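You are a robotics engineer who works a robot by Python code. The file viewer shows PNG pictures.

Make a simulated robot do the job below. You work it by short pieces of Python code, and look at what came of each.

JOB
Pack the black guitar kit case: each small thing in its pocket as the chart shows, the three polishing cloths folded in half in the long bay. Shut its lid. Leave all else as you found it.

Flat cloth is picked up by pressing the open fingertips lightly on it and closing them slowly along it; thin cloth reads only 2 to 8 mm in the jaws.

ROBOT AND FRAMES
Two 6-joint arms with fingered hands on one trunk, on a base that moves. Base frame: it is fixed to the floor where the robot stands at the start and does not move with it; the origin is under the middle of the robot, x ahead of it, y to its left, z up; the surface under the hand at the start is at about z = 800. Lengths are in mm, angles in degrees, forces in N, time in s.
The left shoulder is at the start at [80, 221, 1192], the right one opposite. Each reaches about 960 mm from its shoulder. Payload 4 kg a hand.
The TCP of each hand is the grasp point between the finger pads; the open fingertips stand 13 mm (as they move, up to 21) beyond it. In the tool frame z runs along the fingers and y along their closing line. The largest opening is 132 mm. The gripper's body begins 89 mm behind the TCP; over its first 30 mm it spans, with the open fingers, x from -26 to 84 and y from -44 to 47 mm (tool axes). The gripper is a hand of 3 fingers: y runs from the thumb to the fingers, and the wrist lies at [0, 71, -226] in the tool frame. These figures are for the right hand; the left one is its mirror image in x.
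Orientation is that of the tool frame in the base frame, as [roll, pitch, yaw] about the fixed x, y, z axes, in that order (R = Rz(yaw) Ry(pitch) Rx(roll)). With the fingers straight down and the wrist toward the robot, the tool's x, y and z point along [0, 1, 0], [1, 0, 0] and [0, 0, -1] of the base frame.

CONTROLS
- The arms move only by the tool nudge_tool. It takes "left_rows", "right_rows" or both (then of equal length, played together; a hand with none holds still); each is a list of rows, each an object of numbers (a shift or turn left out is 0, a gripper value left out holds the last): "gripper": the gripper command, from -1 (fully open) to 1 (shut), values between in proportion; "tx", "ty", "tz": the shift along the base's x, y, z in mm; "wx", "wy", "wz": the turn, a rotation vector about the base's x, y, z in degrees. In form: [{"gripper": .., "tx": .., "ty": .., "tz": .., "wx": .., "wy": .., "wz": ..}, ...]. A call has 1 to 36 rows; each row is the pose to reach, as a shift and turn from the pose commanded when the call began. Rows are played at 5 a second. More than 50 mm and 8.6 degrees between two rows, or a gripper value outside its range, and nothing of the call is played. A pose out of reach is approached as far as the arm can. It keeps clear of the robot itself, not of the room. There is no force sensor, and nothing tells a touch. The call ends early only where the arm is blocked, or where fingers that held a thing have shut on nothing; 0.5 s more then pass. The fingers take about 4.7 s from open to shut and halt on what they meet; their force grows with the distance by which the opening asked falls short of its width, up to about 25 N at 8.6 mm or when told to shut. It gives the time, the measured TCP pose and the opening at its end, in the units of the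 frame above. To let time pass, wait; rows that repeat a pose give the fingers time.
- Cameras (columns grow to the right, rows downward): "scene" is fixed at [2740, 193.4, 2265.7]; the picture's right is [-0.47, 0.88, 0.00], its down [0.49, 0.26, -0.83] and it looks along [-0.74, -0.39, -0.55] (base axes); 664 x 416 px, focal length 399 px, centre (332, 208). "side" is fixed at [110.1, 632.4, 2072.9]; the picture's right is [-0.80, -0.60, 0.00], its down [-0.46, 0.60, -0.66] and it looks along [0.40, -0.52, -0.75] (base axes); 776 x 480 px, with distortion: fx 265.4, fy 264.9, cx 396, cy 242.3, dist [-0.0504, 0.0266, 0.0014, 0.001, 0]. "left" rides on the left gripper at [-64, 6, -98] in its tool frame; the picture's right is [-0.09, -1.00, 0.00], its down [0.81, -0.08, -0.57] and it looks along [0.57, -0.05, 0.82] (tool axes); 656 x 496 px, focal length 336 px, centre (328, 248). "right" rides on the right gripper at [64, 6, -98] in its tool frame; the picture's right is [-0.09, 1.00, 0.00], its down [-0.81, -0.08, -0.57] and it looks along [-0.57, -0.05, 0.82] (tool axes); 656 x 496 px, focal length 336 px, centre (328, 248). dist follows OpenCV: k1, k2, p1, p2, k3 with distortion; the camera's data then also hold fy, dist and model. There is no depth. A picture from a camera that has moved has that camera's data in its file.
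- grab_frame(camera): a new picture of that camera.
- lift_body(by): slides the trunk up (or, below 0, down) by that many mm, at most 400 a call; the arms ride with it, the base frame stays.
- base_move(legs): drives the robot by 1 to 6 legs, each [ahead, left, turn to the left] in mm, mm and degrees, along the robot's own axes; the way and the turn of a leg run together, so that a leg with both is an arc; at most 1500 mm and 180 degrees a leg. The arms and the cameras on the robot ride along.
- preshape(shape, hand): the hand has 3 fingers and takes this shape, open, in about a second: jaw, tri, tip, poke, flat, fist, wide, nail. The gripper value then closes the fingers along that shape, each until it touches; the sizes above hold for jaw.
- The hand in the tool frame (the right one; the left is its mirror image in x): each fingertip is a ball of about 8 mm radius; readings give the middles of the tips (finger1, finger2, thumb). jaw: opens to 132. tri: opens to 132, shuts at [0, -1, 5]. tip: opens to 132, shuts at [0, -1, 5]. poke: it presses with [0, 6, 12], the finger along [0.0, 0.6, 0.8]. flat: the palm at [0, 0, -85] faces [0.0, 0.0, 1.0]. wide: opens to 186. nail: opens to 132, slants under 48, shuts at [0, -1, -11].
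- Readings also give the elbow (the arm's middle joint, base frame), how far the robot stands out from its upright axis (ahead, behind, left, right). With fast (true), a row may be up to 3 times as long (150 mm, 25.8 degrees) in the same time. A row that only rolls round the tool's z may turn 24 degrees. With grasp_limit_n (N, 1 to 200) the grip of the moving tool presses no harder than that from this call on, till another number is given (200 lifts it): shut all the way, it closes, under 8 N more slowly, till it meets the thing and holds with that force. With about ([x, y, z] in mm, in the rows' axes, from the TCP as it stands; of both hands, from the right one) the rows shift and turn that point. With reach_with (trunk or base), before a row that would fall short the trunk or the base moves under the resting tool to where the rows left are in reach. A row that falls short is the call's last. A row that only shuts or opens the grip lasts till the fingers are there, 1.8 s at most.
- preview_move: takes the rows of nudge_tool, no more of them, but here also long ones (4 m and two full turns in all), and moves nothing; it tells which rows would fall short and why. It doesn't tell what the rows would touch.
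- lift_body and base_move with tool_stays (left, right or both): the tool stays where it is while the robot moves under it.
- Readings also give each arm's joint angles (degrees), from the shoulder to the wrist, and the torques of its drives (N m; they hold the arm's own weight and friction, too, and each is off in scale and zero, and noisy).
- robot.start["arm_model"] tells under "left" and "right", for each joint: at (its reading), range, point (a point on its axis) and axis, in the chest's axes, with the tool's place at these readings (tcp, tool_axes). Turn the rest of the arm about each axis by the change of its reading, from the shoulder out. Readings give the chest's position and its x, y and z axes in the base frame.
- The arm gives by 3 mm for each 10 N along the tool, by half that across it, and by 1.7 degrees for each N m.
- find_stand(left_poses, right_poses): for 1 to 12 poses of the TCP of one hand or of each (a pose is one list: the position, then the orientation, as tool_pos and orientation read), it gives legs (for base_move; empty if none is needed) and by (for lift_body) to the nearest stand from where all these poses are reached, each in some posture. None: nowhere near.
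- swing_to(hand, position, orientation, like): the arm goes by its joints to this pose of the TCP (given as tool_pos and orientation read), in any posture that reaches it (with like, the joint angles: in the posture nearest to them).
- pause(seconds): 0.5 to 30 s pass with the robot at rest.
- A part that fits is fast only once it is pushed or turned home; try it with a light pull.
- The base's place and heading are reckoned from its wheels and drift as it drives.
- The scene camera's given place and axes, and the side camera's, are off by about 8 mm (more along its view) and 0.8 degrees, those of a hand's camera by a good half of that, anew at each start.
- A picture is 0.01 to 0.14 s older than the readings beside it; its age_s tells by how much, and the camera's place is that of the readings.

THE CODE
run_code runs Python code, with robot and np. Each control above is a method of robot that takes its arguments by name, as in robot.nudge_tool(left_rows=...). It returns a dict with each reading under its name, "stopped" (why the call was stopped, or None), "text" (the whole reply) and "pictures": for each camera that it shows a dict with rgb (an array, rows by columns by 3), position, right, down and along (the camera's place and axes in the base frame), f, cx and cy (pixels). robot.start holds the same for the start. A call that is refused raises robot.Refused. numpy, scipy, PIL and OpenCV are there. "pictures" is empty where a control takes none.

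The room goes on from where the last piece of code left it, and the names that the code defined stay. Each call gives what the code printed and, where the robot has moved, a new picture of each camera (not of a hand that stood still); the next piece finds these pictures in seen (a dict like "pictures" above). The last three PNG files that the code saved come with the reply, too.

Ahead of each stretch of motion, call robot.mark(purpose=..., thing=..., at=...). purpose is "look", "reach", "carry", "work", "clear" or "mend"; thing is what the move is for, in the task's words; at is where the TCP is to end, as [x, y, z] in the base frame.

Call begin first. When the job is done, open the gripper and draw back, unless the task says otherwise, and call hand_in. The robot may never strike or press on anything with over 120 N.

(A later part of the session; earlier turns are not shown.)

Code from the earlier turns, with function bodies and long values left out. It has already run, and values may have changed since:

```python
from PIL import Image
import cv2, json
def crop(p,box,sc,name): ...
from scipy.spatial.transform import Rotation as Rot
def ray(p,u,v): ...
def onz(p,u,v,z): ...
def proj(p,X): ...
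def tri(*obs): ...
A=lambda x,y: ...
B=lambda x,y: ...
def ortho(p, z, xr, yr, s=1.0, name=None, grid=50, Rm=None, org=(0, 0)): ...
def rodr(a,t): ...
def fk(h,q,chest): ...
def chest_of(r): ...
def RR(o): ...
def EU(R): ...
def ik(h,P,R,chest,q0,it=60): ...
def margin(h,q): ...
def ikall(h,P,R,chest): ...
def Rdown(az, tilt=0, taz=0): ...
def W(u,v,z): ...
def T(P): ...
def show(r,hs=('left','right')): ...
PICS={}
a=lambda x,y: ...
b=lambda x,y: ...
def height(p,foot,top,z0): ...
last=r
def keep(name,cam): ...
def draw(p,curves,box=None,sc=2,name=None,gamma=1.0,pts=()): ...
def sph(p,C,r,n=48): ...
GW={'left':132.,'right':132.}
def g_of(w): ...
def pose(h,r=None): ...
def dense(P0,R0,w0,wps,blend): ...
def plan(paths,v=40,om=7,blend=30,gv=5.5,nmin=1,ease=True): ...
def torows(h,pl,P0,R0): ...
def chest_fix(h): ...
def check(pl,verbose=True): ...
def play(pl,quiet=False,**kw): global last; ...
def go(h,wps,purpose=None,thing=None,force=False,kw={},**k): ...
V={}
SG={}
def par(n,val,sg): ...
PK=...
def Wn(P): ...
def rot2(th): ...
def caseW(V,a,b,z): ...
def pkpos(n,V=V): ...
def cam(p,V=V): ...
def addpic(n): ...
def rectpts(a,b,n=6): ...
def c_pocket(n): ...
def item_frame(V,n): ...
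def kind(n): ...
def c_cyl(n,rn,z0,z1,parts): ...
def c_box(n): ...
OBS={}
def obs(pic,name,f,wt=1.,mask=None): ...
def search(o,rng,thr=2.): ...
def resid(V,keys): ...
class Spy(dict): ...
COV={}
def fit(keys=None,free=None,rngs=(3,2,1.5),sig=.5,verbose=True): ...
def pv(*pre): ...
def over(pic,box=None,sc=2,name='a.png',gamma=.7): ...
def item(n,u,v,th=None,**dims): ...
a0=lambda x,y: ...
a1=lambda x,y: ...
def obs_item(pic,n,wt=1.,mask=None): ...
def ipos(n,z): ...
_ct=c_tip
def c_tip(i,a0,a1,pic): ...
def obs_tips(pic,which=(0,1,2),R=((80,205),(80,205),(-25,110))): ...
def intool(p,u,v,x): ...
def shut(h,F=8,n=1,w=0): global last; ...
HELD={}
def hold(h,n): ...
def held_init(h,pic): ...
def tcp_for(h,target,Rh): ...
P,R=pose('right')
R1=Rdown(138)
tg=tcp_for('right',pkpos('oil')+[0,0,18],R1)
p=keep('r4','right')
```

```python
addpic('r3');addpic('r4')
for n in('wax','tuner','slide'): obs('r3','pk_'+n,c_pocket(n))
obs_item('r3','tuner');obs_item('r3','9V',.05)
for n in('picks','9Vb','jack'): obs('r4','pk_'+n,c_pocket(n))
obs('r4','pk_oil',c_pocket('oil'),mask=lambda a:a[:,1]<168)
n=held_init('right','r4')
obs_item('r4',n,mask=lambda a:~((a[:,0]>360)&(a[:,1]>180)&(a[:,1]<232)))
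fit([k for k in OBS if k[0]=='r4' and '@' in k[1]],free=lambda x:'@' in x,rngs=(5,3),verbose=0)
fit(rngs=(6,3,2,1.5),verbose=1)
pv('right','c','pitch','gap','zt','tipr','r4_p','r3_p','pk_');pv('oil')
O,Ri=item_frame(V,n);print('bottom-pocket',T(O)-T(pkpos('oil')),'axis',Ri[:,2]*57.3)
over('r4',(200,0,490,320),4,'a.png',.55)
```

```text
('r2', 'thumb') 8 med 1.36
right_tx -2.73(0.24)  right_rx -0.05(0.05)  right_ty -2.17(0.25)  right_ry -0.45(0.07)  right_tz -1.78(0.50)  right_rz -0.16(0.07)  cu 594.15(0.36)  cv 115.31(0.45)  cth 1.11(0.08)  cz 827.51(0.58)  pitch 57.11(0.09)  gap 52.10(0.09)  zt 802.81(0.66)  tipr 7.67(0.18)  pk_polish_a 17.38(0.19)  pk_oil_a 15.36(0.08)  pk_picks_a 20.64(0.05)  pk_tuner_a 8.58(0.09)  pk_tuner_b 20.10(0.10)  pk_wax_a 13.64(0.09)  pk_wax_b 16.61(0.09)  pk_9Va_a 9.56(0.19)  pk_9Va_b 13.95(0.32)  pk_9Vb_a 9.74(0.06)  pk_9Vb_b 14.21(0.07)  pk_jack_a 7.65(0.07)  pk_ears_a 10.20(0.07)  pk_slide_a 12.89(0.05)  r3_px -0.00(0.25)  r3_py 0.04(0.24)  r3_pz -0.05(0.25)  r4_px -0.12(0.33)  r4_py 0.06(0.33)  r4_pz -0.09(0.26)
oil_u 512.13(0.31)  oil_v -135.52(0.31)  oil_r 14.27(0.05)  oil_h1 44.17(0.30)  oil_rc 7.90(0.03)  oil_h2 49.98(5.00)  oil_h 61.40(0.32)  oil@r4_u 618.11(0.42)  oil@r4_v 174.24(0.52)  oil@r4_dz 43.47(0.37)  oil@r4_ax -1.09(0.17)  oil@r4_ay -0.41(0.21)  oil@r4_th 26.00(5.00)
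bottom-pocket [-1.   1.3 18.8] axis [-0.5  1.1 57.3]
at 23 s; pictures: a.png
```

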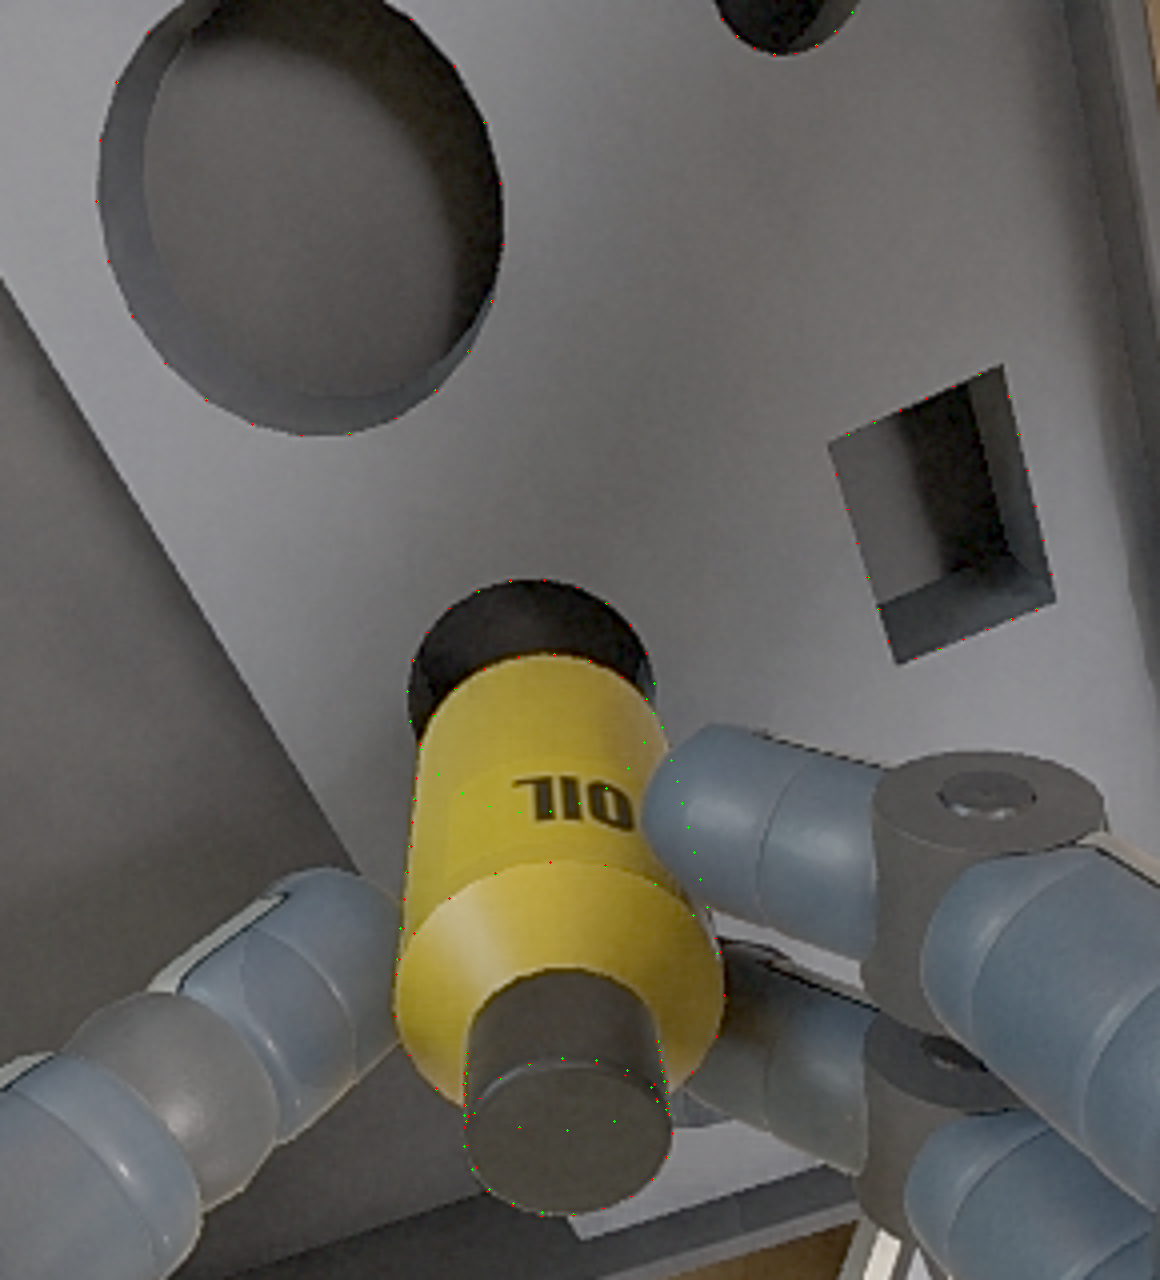

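```python
c=cam(PICS['r4'])
for nm,top,bot in(('9Vb corner',(200+1056/4-.5,601/4-.5),(200+1010/4-.5,553/4-.5)),):
    print(nm,height(c,top,bot,V['cz']))
print('picks floor',[ (z,np.linalg.norm((onz(c,200+320/4-.5,397/4-.5,z)-pkpos('picks'))[:2]).round(1)) for z in(800,804,808,812)])
def align(h,n,pk,dz,yaw=None,tilt=True):
    """TCP pose that puts the held thing's foot dz over the pocket's mouth, upright"""
    O,Ri=item_frame(V,n);P,Rh=pose(h)
    ax=np.cross(Ri[:,2],[0,0,1.]);dR=Rot.from_rotvec(ax).as_matrix() if tilt else np.eye(3)
    if yaw is not None:
        x=(dR@Ri)[:,0];d=(V['cth']-24+yaw-np.degrees(np.arctan2(x[1],x[0]))+90)%180-90
        dR=rodr([0,0,1],np.radians(d))@dR
    return pkpos(pk)+[0,0,dz]+dR@(P-O),dR@Rh
def rehold(h,n):
    k=HELD[h]['n'];hold(h,n);HELD[h]['n']=k
Pt,Rt_=align('right',n,'oil',2);rehold('right',n)
go('right',[(Pt,Rt_)],'carry','fret oil',v=8)
p=keep('r5','right');addpic('r5')
for m in('picks','9Vb'): obs('r5','pk_'+m,c_pocket(m))
n=held_init('right','r5')
obs_item('r5',n,mask=lambda a:~((a[:,0]>360)&(a[:,1]>180)&(a[:,1]<232)))
fit([k for k in OBS if k[0]=='r5'],free=lambda x:'r5' in x,rngs=(3,2,1.5))
O,Ri=item_frame(V,n);print('bottom-pocket',T(O)-T(pkpos('oil')),'axis',Ri[:,2]*57.3);pv('r5')
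over('r5',(260,120,420,320),5,'a.png',.55)
```

```text
9Vb corner (array([584.5, -56.8, 827.5]), array([584.5, -56.8, 809.1]))
picks floor [(800, np.float64(22.3)), (804, np.float64(21.4)), (808, np.float64(20.6)), (812, np.float64(19.7))]
right 5 rows; margin 33 err 0.0 elbow z 1076 q [ -18.9   21.8    0.    78.8  -34.   -79.9 -118.7]
t 24.5 stopped: None
  right T [619.9 172.  869.7] miss [ 0.2 -0.1  0.6] [ 0.3 -0.   0. ] w 23.0 q [ -19.   22.    0.   79.  -34.  -80. -119.]
bottom-pocket [-0.1  0.1  2.9] axis [ 0.2 -0.6 57.3]
r5_px -0.32(0.16)  r5_wx 0.03(0.06)  r5_py 0.05(0.16)  r5_wy 0.05(0.06)  r5_pz 0.19(0.13)  r5_wz 0.01(0.05)
at 24 s; pictures: scene, right, side, a.png
```

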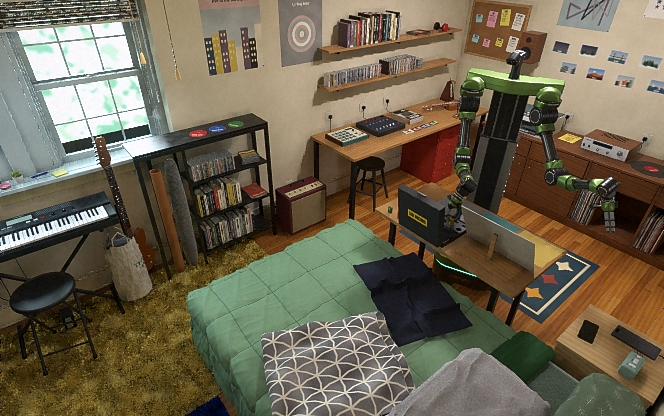

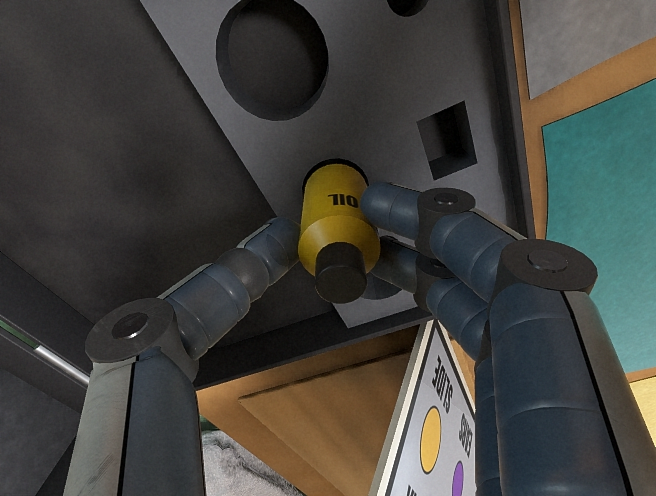

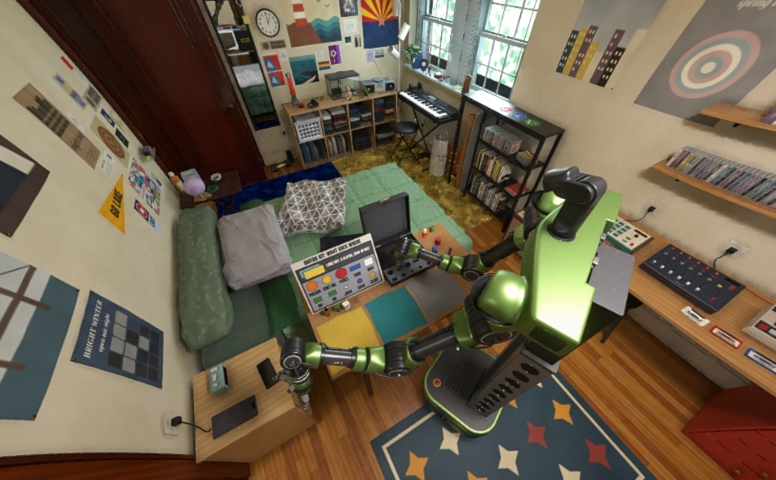

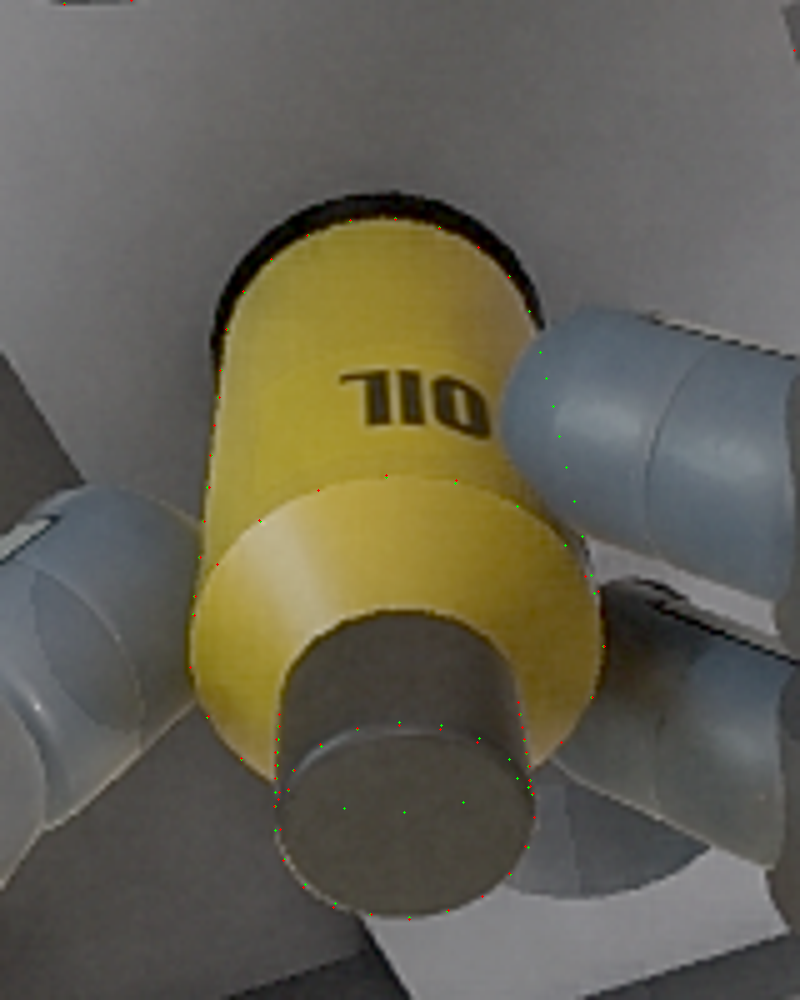

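```python
def slip(h,pic,mask=None,rngs=(4,2,1.5)):
    p=keep(pic,h);addpic(pic);n=held_init(h,pic);SG[n+'_dz']=(SG[n+'_dz'][0],1.5)
    obs_item(pic,n,mask=mask)
    ks=[k for k in OBS if k[0]==pic]
    fit(ks,free=lambda x:'@'+pic in x,rngs=rngs,verbose=0)
    O,Ri=item_frame(V,n);P,Rh=pose(h);print('in hand shift',Rh.T@(O-P)-HELD[h]['O'],'foot',T(O),'axis',Ri[:,2]*57.3)
    for k in ks: OBS[k]['wt']=0.001
    return n
def imdiff(a,b,box,name='a.png',sc=4):
    ia=draw(PICS[a],[],box,sc,None,.6);ib=draw(PICS[b],[],box,sc,None,.6);Image.fromarray(np.hstack([ia,ib])).save(name)
P,R=pose('right')
go('right',[(P+[0,0,-21.5],R)],'carry','fret oil',v=7)
keep('r6','right');imdiff('r5','r6',(260,120,420,320))
```

```text
right 6 rows; margin 35 err 0.0 elbow z 1075 q [ -18.8   21.7    0.    75.5  -34.1  -77.1 -116.7]
t 26.0 stopped: None
  right T [620.4 172.  848.6] miss [ 0.4 -0.2  0.4] [ 0.  0. -0.] w 22.2 q [ -19.   22.    0.   75.  -34.  -77. -117.]
at 26 s; pictures: scene, right, side, a.png
```

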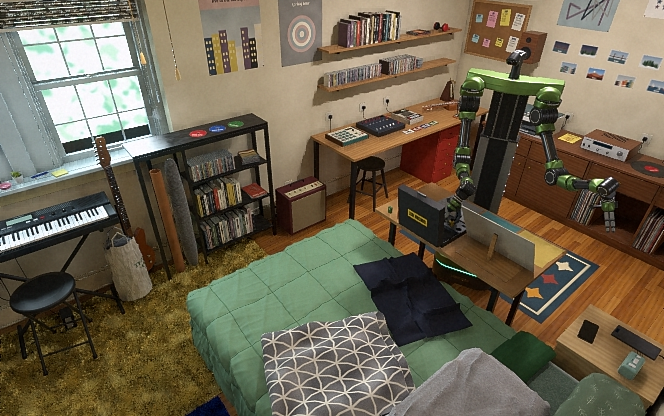

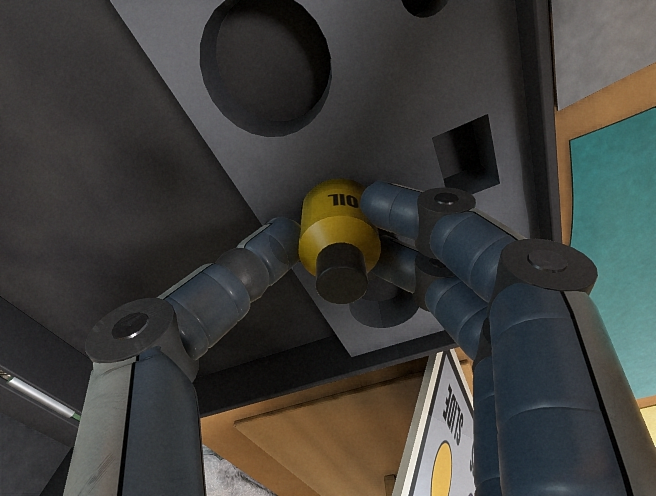

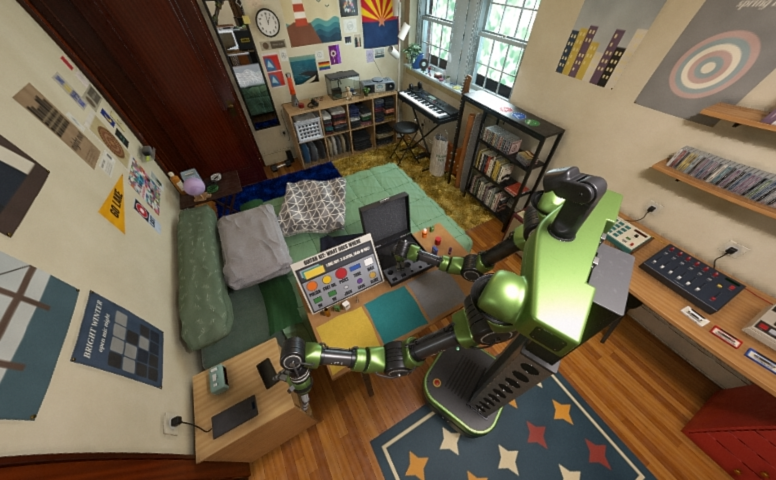

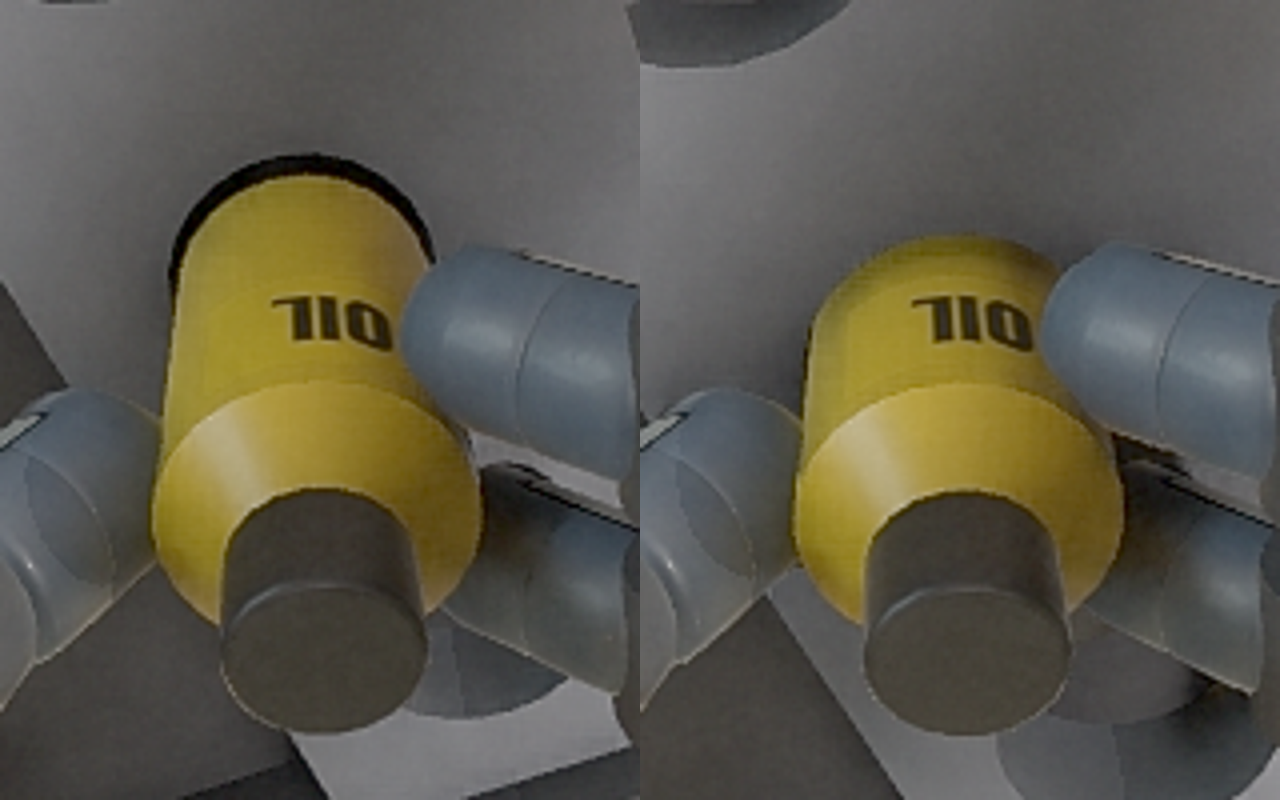

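```python
def release(h,w,thing):
    P,R=pose(h);robot.mark(purpose='clear',thing=thing,at=[round(float(x),1) for x in P]);shut(h,8,1,w)
release('right',42,'fret oil')
P,R=pose('right');R1=Rdown(126)
go('right',[(P+[0,0,72],R,44),(ipos('polish',925),R1,52),(ipos('polish',895),R1,52)],'reach','polish',blend=30)
p=keep('r7','right')
```

```text
t 27.2 stopped None w 42.2 tips [[12.3, 28.6, 5.5], [-11.9, 29.5, 5.4], [0.1, -29.9, 3.2]] T [619.7 171.9 847.7]
right 13 rows; margin 29 err 0.0 elbow z 1074 q [  14.5   27.1    0.    74.7  -25.5  -70.1 -138.3]
t 30.9 stopped: None
  right T [ 777.6 -105.9  894.5] miss [ 0.1  0.  -0.5] [-0.1  0.1  0.3] w 51.0 q [  14.   27.    0.   75.  -26.  -70. -139.]
at 31 s; pictures: scene, right, side
```

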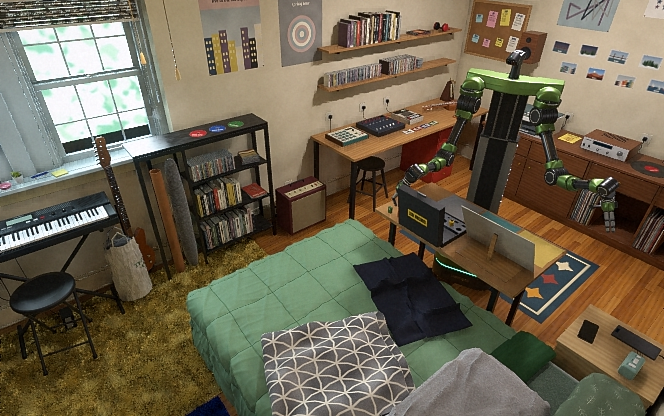

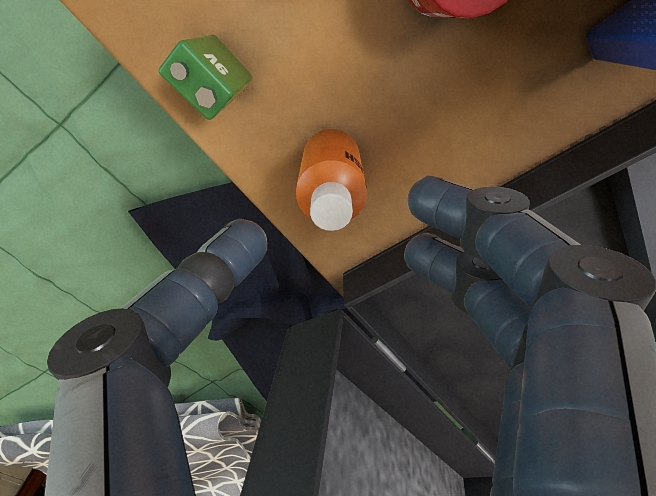

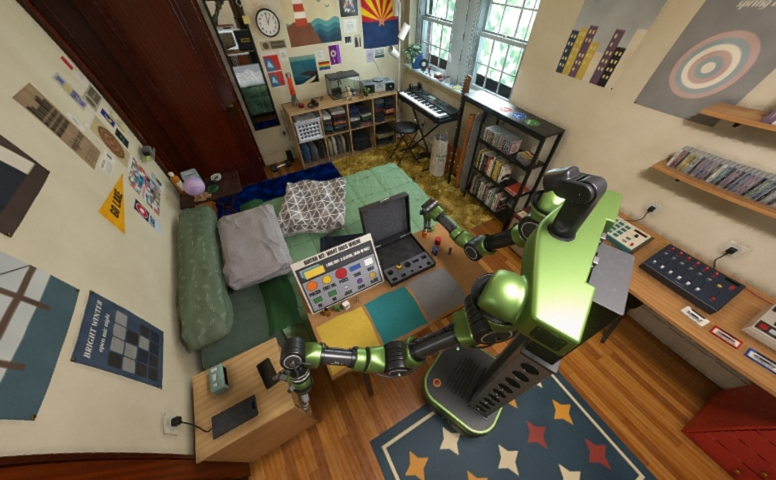

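```python
addpic('r7');obs_item('r7','polish');obs_item('r7','9V')
V['9V_a']=8.2;V['9V_u']+=1.5;V['9V_h']=44
fit([k for k in OBS if k[0]=='r7'],free=lambda x:x in('polish_u','polish_v','9V_u','9V_v','9V_th','polish_h','polish_h1'),rngs=(7,5,3),verbose=0)
for k in OBS:
    if k[1] in('polish_body','polish_cap','9V'): OBS[k]['wt']=1 if k[0]=='r7' else .3
fit([k for k in OBS if k[1].split('_')[0] in('polish','9V')],free=lambda x:x.split('_')[0] in('polish','9V','r7'),rngs=(3,2,1.5))
pv('polish','9V','r7')
over('r7',(140,20,400,250),5,'a.png',.7)
```

```text
('r0', '9V') 46 med 0.50
('r3', '9V') 39 med 0.79
9V_u 798.32(0.33)  9V_v -174.55(0.10)  9V_th 6.34(0.36)  9V_a 7.83(0.07)  9V_b 12.78(0.05)  9V_h 43.89(0.27)  polish_u 780.37(0.31)  polish_v -105.57(0.15)  polish_r 16.50(0.08)  polish_h1 41.63(0.50)  polish_rc 8.98(0.05)  polish_h2 56.00(5.00)  polish_h 66.04(0.32)  r7_px -0.27(0.25)  r7_wx -0.01(0.05)  r7_py -0.07(0.19)  r7_wy 0.02(0.06)  r7_pz -0.03(0.29)  r7_wz -0.03(0.07)
at 31 s; pictures: a.png
```

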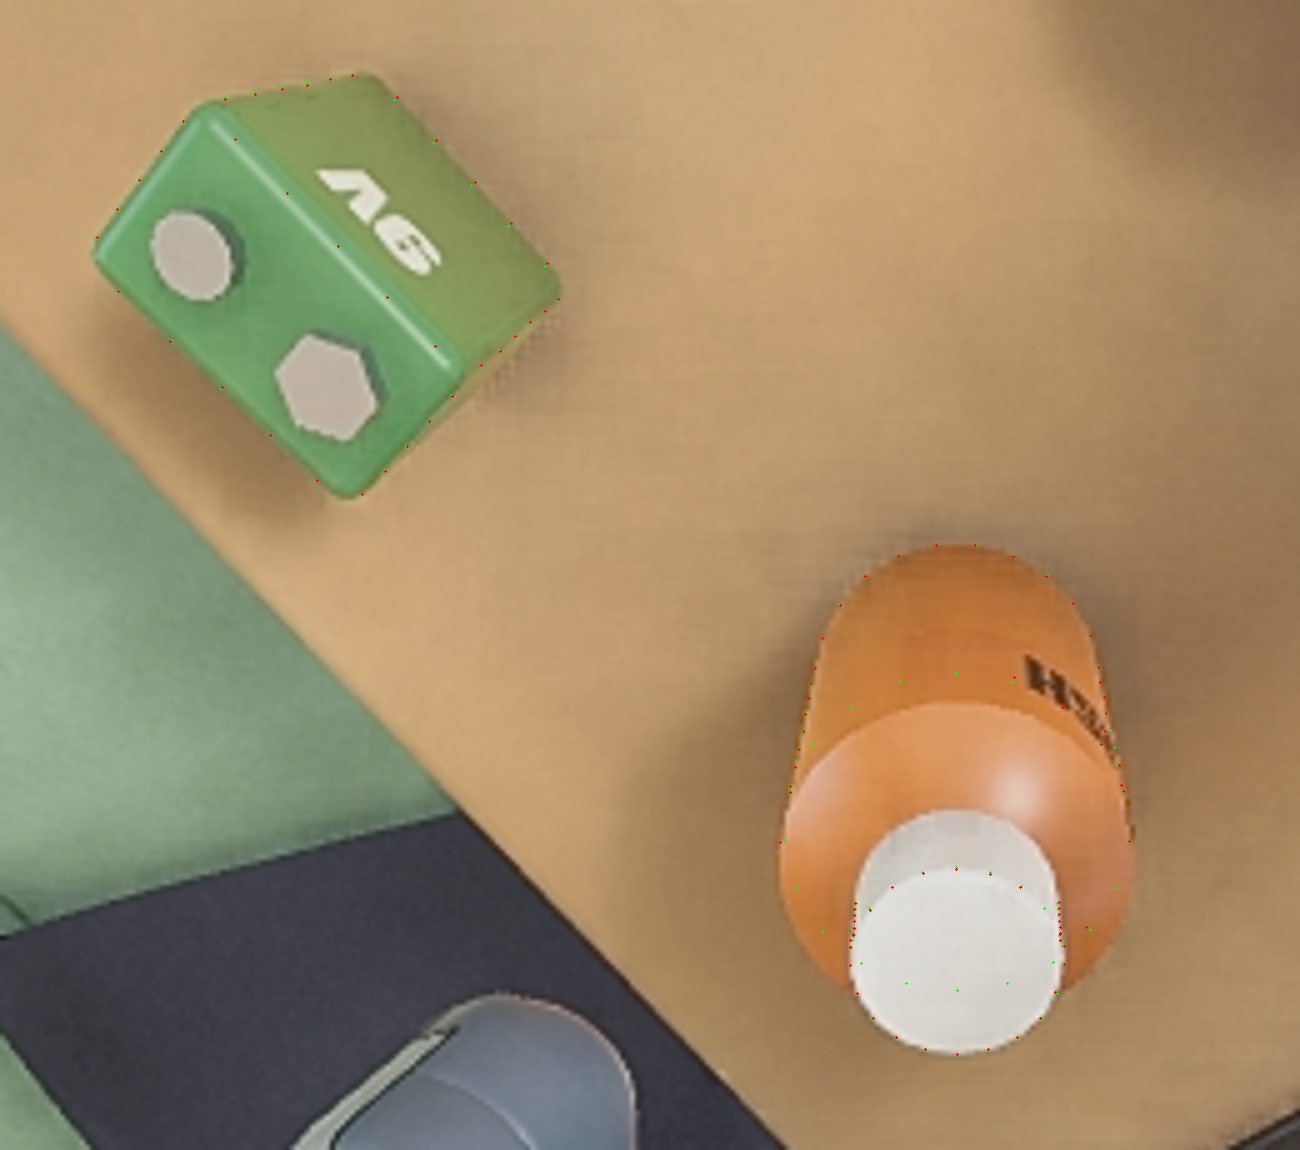

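```python
V['polish_h1']=48
fit([k for k in OBS if k[1].split('_')[0] in('polish',)],free=lambda x:x.split('_')[0] in('polish',),rngs=(2,1.5));pv('polish')
R1=Rdown(126)
go('right',[(ipos('polish',846)-R1[:,1]*1.0,R1,46)],'reach','polish',v=18)
shut('right',8);hold('right','polish')
P,R=pose('right');R1=Rdown(148);tg=tcp_for('right',pkpos('polish')+[0,0,16],R1)
go('right',[(P+[0,0,95],R),(W(690,90,945),Rdown(138)),(tg+[0,0,55],R1),(tg,R1)],'carry','polish',blend=35)
p=keep('r8','right')
```

```text
polish_u 780.36(0.08)  polish_v -105.62(0.10)  polish_r 16.44(0.06)  polish_h1 48.58(0.28)  polish_rc 8.98(0.04)  polish_h2 56.00(5.00)  polish_h 66.11(0.25)
right 5 rows; margin 34 err 0.0 elbow z 1092 q [  14.5   27.5    0.    65.7  -27.2  -62.6 -134.3]
t 32.2 stopped: None
  right T [ 781.  -105.8  846.6] miss [-0.1  0.4  0.6] [-0.   0.2 -0.1] w 46.2 q [  14.   28.    0.   66.  -27.  -63. -134.]
t 33.9 stopped None w 26.5 tips [[11.9, 20.2, 5.3], [-12.9, 21.0, 4.6], [-0.4, -21.9, 5.0]] T [ 780.9 -106.   846.5]
right 15 rows; margin 31 err 0.0 elbow z 1083 q [ -23.2   27.     0.    73.6  -33.2  -76.6 -123.7]
t 38.2 stopped: None
  right T [619.2 229.8 887. ] miss [ 0.6 -0.2 -0.2] [ 0.2 -0.  -0.2] w 26.5 q [ -23.   27.    0.   74.  -33.  -77. -124.]
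at 38 s; pictures: scene, right, side
```

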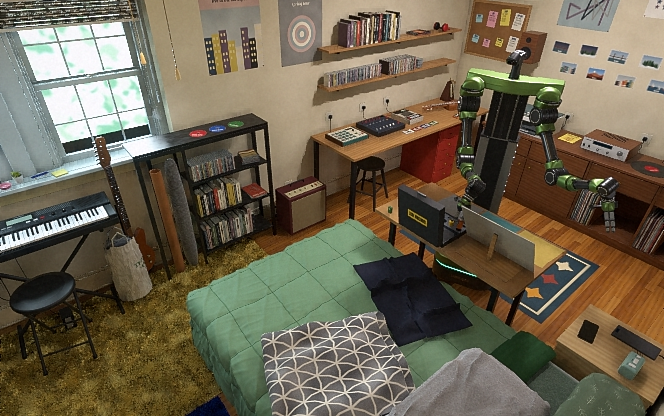

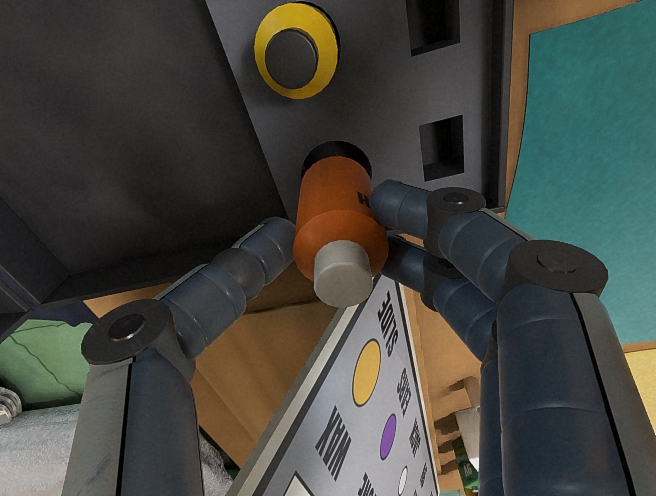

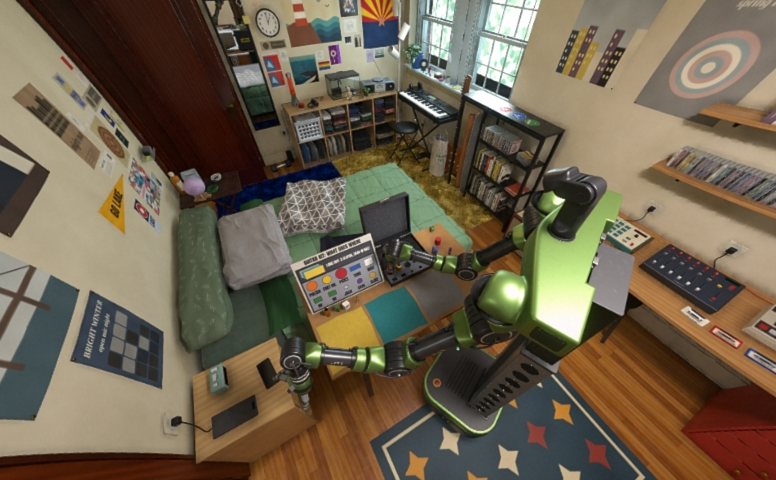

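```python
PLACED={'oil':'oil'}
def ball(C,r):
    g=np.random.RandomState(0).randn(150,3);return C+r*g/np.linalg.norm(g,axis=1)[:,None]
def hull_into(m,c,X):
    X=X[(X-c['position'])@c['along']>8]
    if len(X)<3: return
    uv=np.clip(proj(c,X),-3000,3000).astype(np.int32);cv2.fillConvexPoly(m,cv2.convexHull(uv),1)
def finger_pts(p,i):
    t=p['tips'][i];s=np.sign(t[1]) if abs(t[1])>1 else (1 if i<2 else -1);y=abs(t[1])
    k1=np.array([t[0],s*(y*.82+19),-16.]);k2=np.array([t[0],s*(y*.55+35),-48.]);k3=np.array([t[0],s*40,-90.])
    f=lambda a:p['tcp']+p['R']@a
    return [np.r_[ball(f(t),9),ball(f(k1),12)],np.r_[ball(f(k1),12),ball(f(k2),14)],np.r_[ball(f(k2),14),ball(f(k3),14)]]
def item_pts(k,O,R):
    t=np.linspace(0,2*np.pi,24)
    ring=lambda r,z:np.c_[r*np.cos(t),r*np.sin(t),0*t+z]
    if k+'_rc' in V: X=np.r_[ring(V[k+'_r'],0),ring(V[k+'_r'],V[k+'_h1']),ring(V[k+'_rc'],V[k+'_h'])]
    elif k+'_r' in V: X=np.r_[ring(V[k+'_r'],0),ring(V[k+'_r'],V[k+'_h'])]
    else: X=np.array([[a*V[k+'_a'],b*V[k+'_b'],z] for a in(1,-1) for b in(1,-1) for z in(0,V[k+'_h']+(3 if k.startswith('9V') else 0))])
    return X@R.T+O
def masker(pic,fingers=(0,1,2),things=(),placed=True,dil=3):
    p=PICS[pic];c=cam(p);m=np.zeros((496,656),np.uint8)
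    for i in fingers:
        for X in finger_pts(p,i): hull_into(m,c,X)
    for n in things: hull_into(m,c,item_pts(kind(n),*item_frame(V,n)))
    if placed:
        for pk,k in PLACED.items():
            X=item_pts(k,pkpos(pk)-[0,0,19],rodr([0,0,1],np.radians(V['cth']-24+(90 if k=='tuner' else 0))));X[:,2]=np.maximum(X[:,2],V['cz']);hull_into(m,c,X)
    m=cv2.dilate(m,np.ones((2*dil+1,)*2,np.uint8))
    def f(a):
        i=np.clip(np.round(a).astype(int),0,[655,495]);return m[i[:,1],i[:,0]]==0
    f.m=m;return f
def near_finger(p): 
    return int(np.argmax(p['tips'][:2,0]*(1 if p['cam']=='right' else -1)))
def add_pockets(pic,things=()):
    mk=masker(pic,things=things);c=cam(PICS[pic])
    for m in PK:
        if m in PLACED: continue
        X=c_pocket(m)(V,c)[0]
        if ((X-c['position'])@c['along']).min()<20: continue
        a=proj(c,X);vis=(a[:,0]>4)&(a[:,0]<651)&(a[:,1]>4)&(a[:,1]<491)&mk(a)
        if vis.sum()>=4: obs(pic,'pk_'+m,c_pocket(m),mask=mk)
def hover_fit(h,pic,pk,box=(230,100,450,330),loose=False):
    if pic not in PICS: keep(pic,h)
    addpic(pic);n=held_init(h,pic);p=PICS[pic]
    obs_item(pic,n,mask=masker(pic,fingers=(near_finger(p),),placed=False,dil=1))
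    fit([k for k in OBS if k[0]==pic],free=lambda x:'@'+pic in x,rngs=(6,4,2,1.5),verbose=1)
    add_pockets(pic,[n])
    if loose:
        for k in'xyz': SG[pic+'_p'+k]=(0,2.)
    fit([k for k in OBS if k[0]==pic],free=lambda x:x.startswith(pic+'_') or '@'+pic in x,rngs=(4,2,1.5),verbose=1)
    O,Ri=item_frame(V,n);x=Ri[:,0]
    print('foot-pocket',T(O)-T(pkpos(pk)),'axis(T)',T(Ri[:,2])*57.3,'yaw %.1f'%((np.degrees(np.arctan2(x[1],x[0]))+24-V['cth']+45)%90-45),'pic shift',np.array([V[pic+'_p'+k] for k in'xyz']),'sd',[round(COV[n+s],2) for s in('_u','_v','_dz','_ax','_ay')])
    P,Rh=pose(h);print('in-hand change',Rh.T@(O-P)-HELD[h]['O'])
    over(pic,box,4,'a.png',.55);return n
n=hover_fit('right','r8','polish',(230,0,490,330))
```

```text
('r8', 'pk_9Va') 22 med 0.49
foot-pocket [ 0.5  0.4 16.2] axis(T) [-1.2 -0.1 57.3] yaw 20.8 pic shift [-0.5  0.1 -0. ] sd [np.float64(0.12), np.float64(0.14), np.float64(0.29), np.float64(0.16), np.float64(0.12)]
in-hand change [-0.2  0.1 -0.4]
at 38 s; pictures: a.png
```

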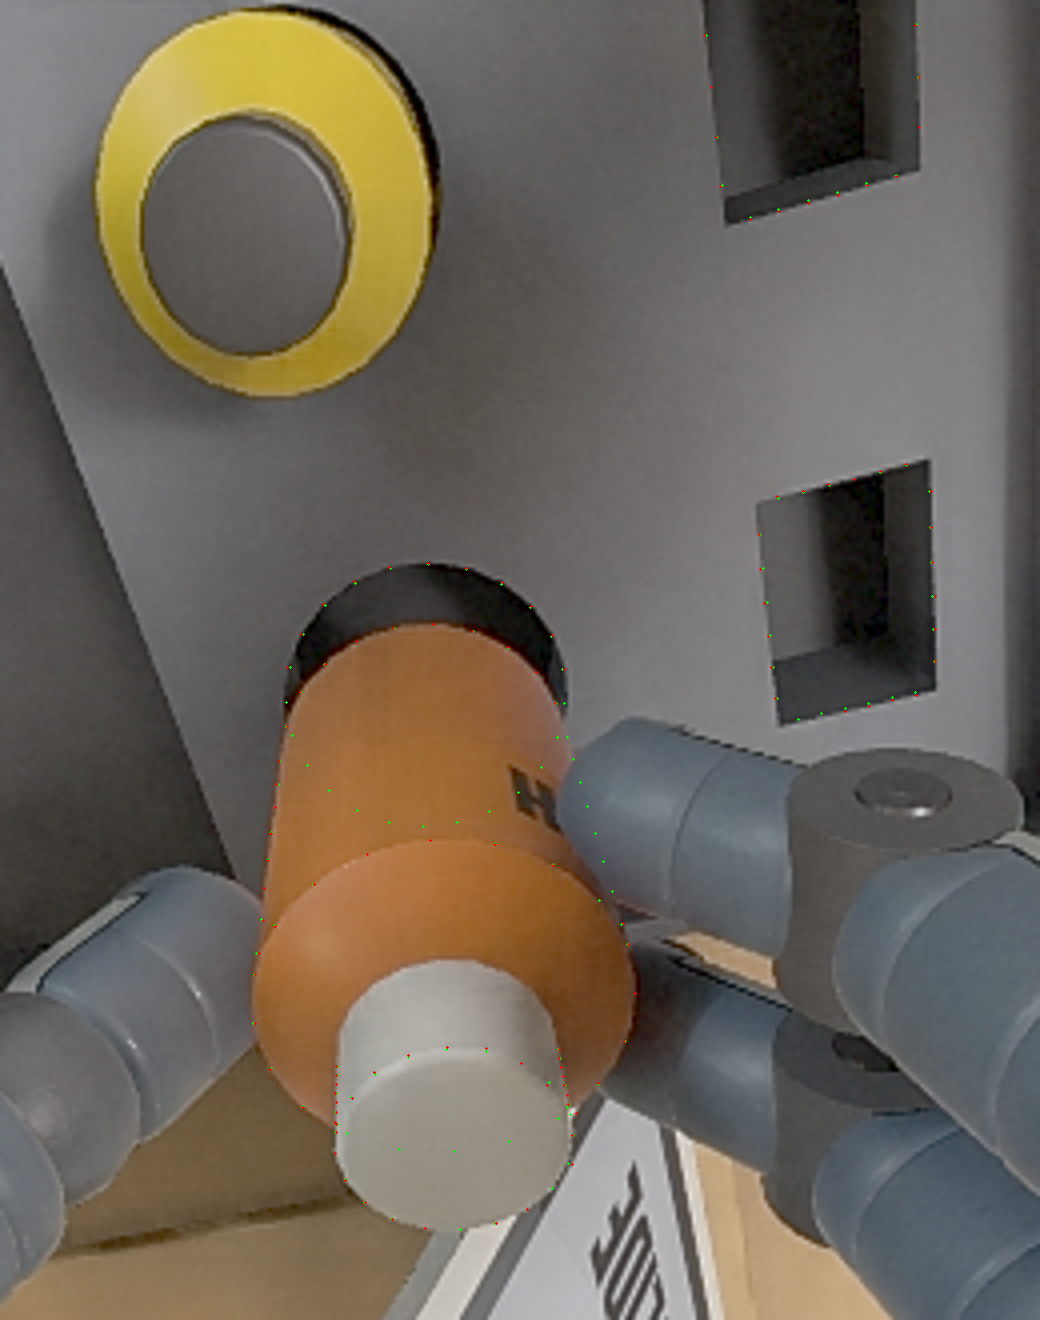

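```python
def insert(h,n,pk,thing,yaw=None,depth=18.7,pic=None,box=(250,110,430,320)):
    Pt,Rq=align(h,n,pk,2,yaw);rehold(h,n);pre=n.split('@')[1]
    go(h,[(Pt,Rq)],'carry',thing,v=8)
    P,R=pose(h);miss=(P-Pt)[:2]
    Pe=Pt+[0,0,-2-depth]
    wps=[(Pe,Rq)] if np.linalg.norm(miss)<.45 else [(Pt+[0,0,-1],Rq),(Pe,Rq)]
    pl=plan({h:[(Pe,Rq)]},v=7)
    if np.linalg.norm(miss)>=.45:
        pl={h:[(np.r_[Pt[:2],a[2]],b,c) for a,b,c in [(Pt,Rq,GW[h])]+pl[h]]}
    else: pl={h:[(np.r_[P[:2]-.5*miss,a[2]],b,c) for a,b,c in pl[h]]}
    robot.mark(purpose='carry',thing=thing,at=[round(float(x),1) for x in Pe]);play(pl)
    keep(pre+'in',h);imdiff(pre,pre+'in',box)
insert('right',n,'polish','polish')
```

```text
right 4 rows; margin 39 err 0.0 elbow z 1092 q [ -22.6   27.4    0.    70.7  -32.3  -75.1 -122.9]
t 39.3 stopped: None
  right T [619.5 229.4 873.2] miss [-0.1  0.   0.4] [-0.3 -0.3  0. ] w 26.5 q [ -23.   27.    0.   71.  -33.  -75. -123.]
t 40.7 stopped: None
  right T [619.6 229.5 851.9] miss [ 0.1  0.  -0.2] [ 0.2 -0.   0. ] w 26.5 q [ -23.   28.    0.   67.  -33.  -72. -121.]
at 41 s; pictures: scene, right, side, a.png
```

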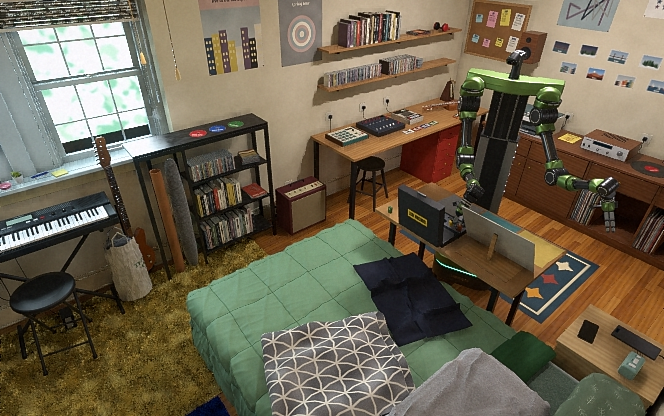

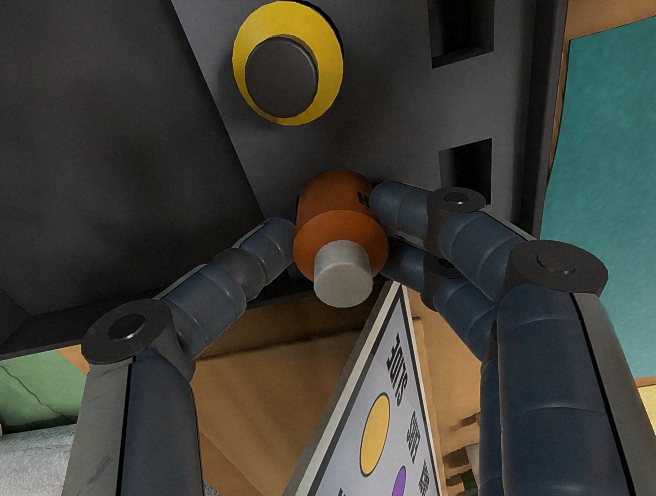

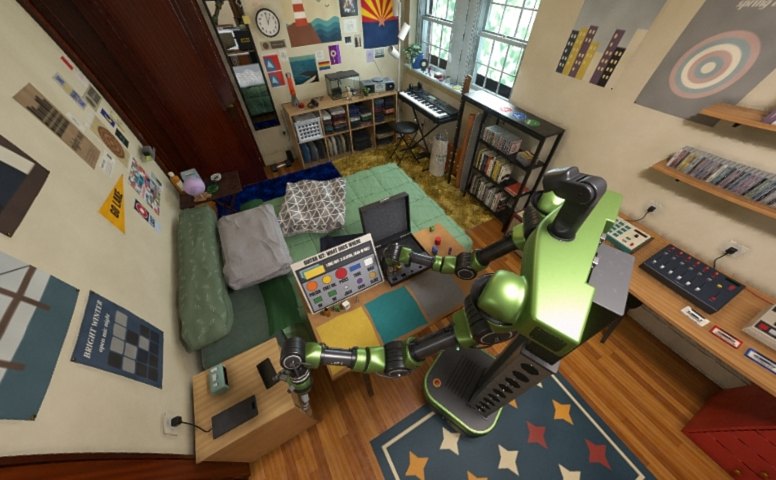

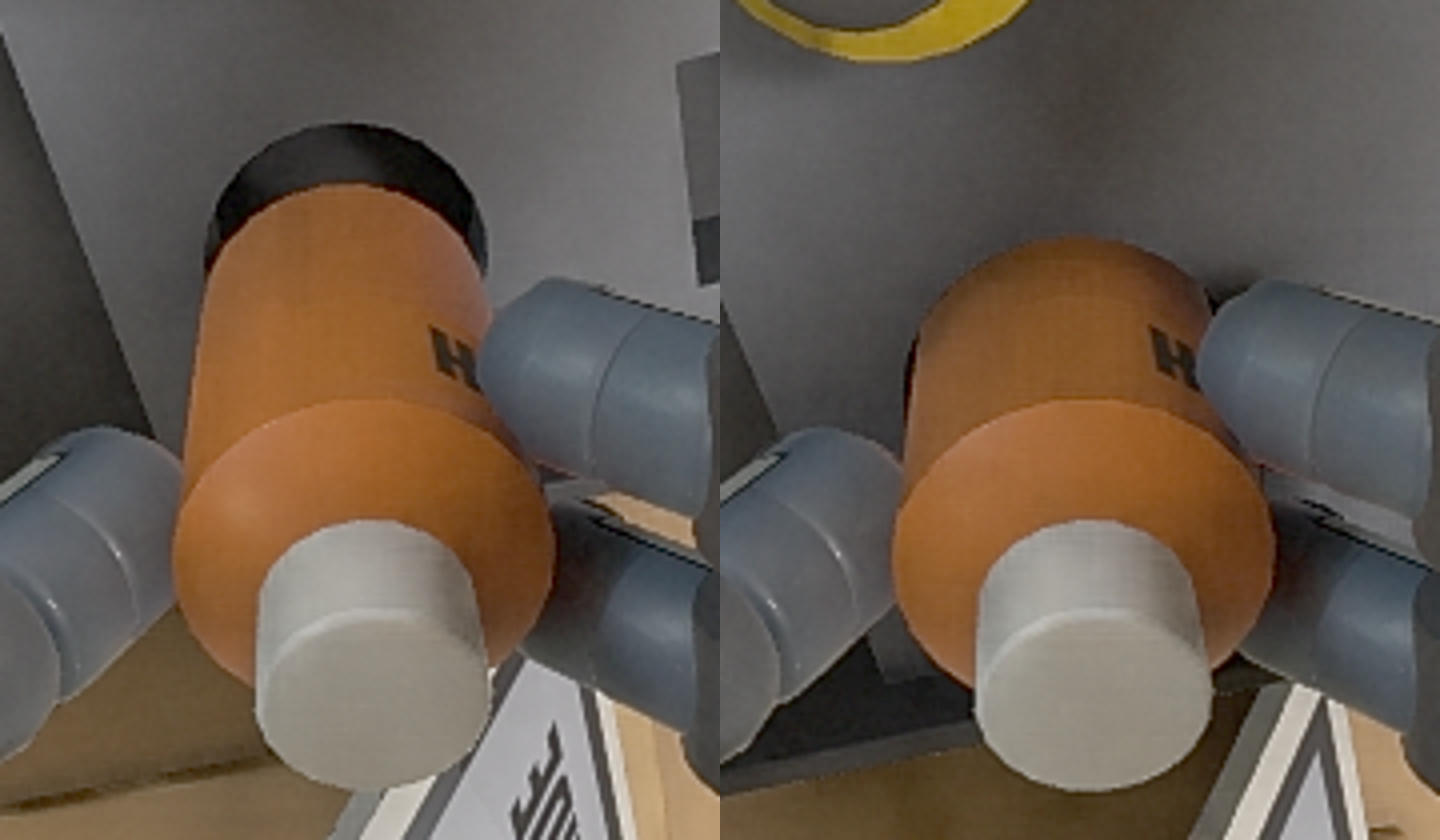

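```python
release('right',44,'polish');PLACED['polish']='polish'
P,R=pose('right');R1=Rdown(126)
go('right',[(P+[0,0,72],R,46),(ipos('picks',915),R1,58),(ipos('picks',878),R1,58)],'reach','picks tin',blend=30)
p=keep('r9','right');addpic('r9');obs_item('r9','picks')
def refit(k,pic):
    fit([q for q in OBS if q[0]==pic],free=lambda x:x in(k+'_u',k+'_v',k+'_th'),rngs=(6,4),verbose=0)
    for q in OBS:
        if q[1].split('_')[0]==k and q[0]!=pic and OBS[q]['wt']>.3: OBS[q]['wt']=.3
    fit([q for q in OBS if q[1].split('_')[0]==k],free=lambda x:x.split('_')[0] in(k,pic),rngs=(3,2,1.5));pv(k+'_',pic+'_p')
refit('picks','r9');over('r9',(240,100,440,300),4,'a.png')
```

```text
t 41.9 stopped None w 43.5 tips [[11.9, 29.9, 5.4], [-11.7, 29.5, 4.2], [0.7, -30.9, 4.2]] T [619.6 229.5 852. ]
right 14 rows; margin 27 err 0.0 elbow z 1051 q [  18.    12.1    0.    93.7  -23.1  -72.4 -143.3]
t 46.1 stopped: None
  right T [ 690.4 -148.3  878.1] miss [0.  0.7 0.1] [0.2 0.1 0.2] w 57.8 q [  18.   12.    0.   94.  -23.  -73. -144.]
picks_u 690.65(0.27)  picks_v -148.95(0.14)  picks_r 19.25(0.08)  picks_h 44.37(0.29)  r9_px -0.05(0.24)  r9_py 0.07(0.23)  r9_pz -0.12(0.31)
at 46 s; pictures: scene, right, side, a.png
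```

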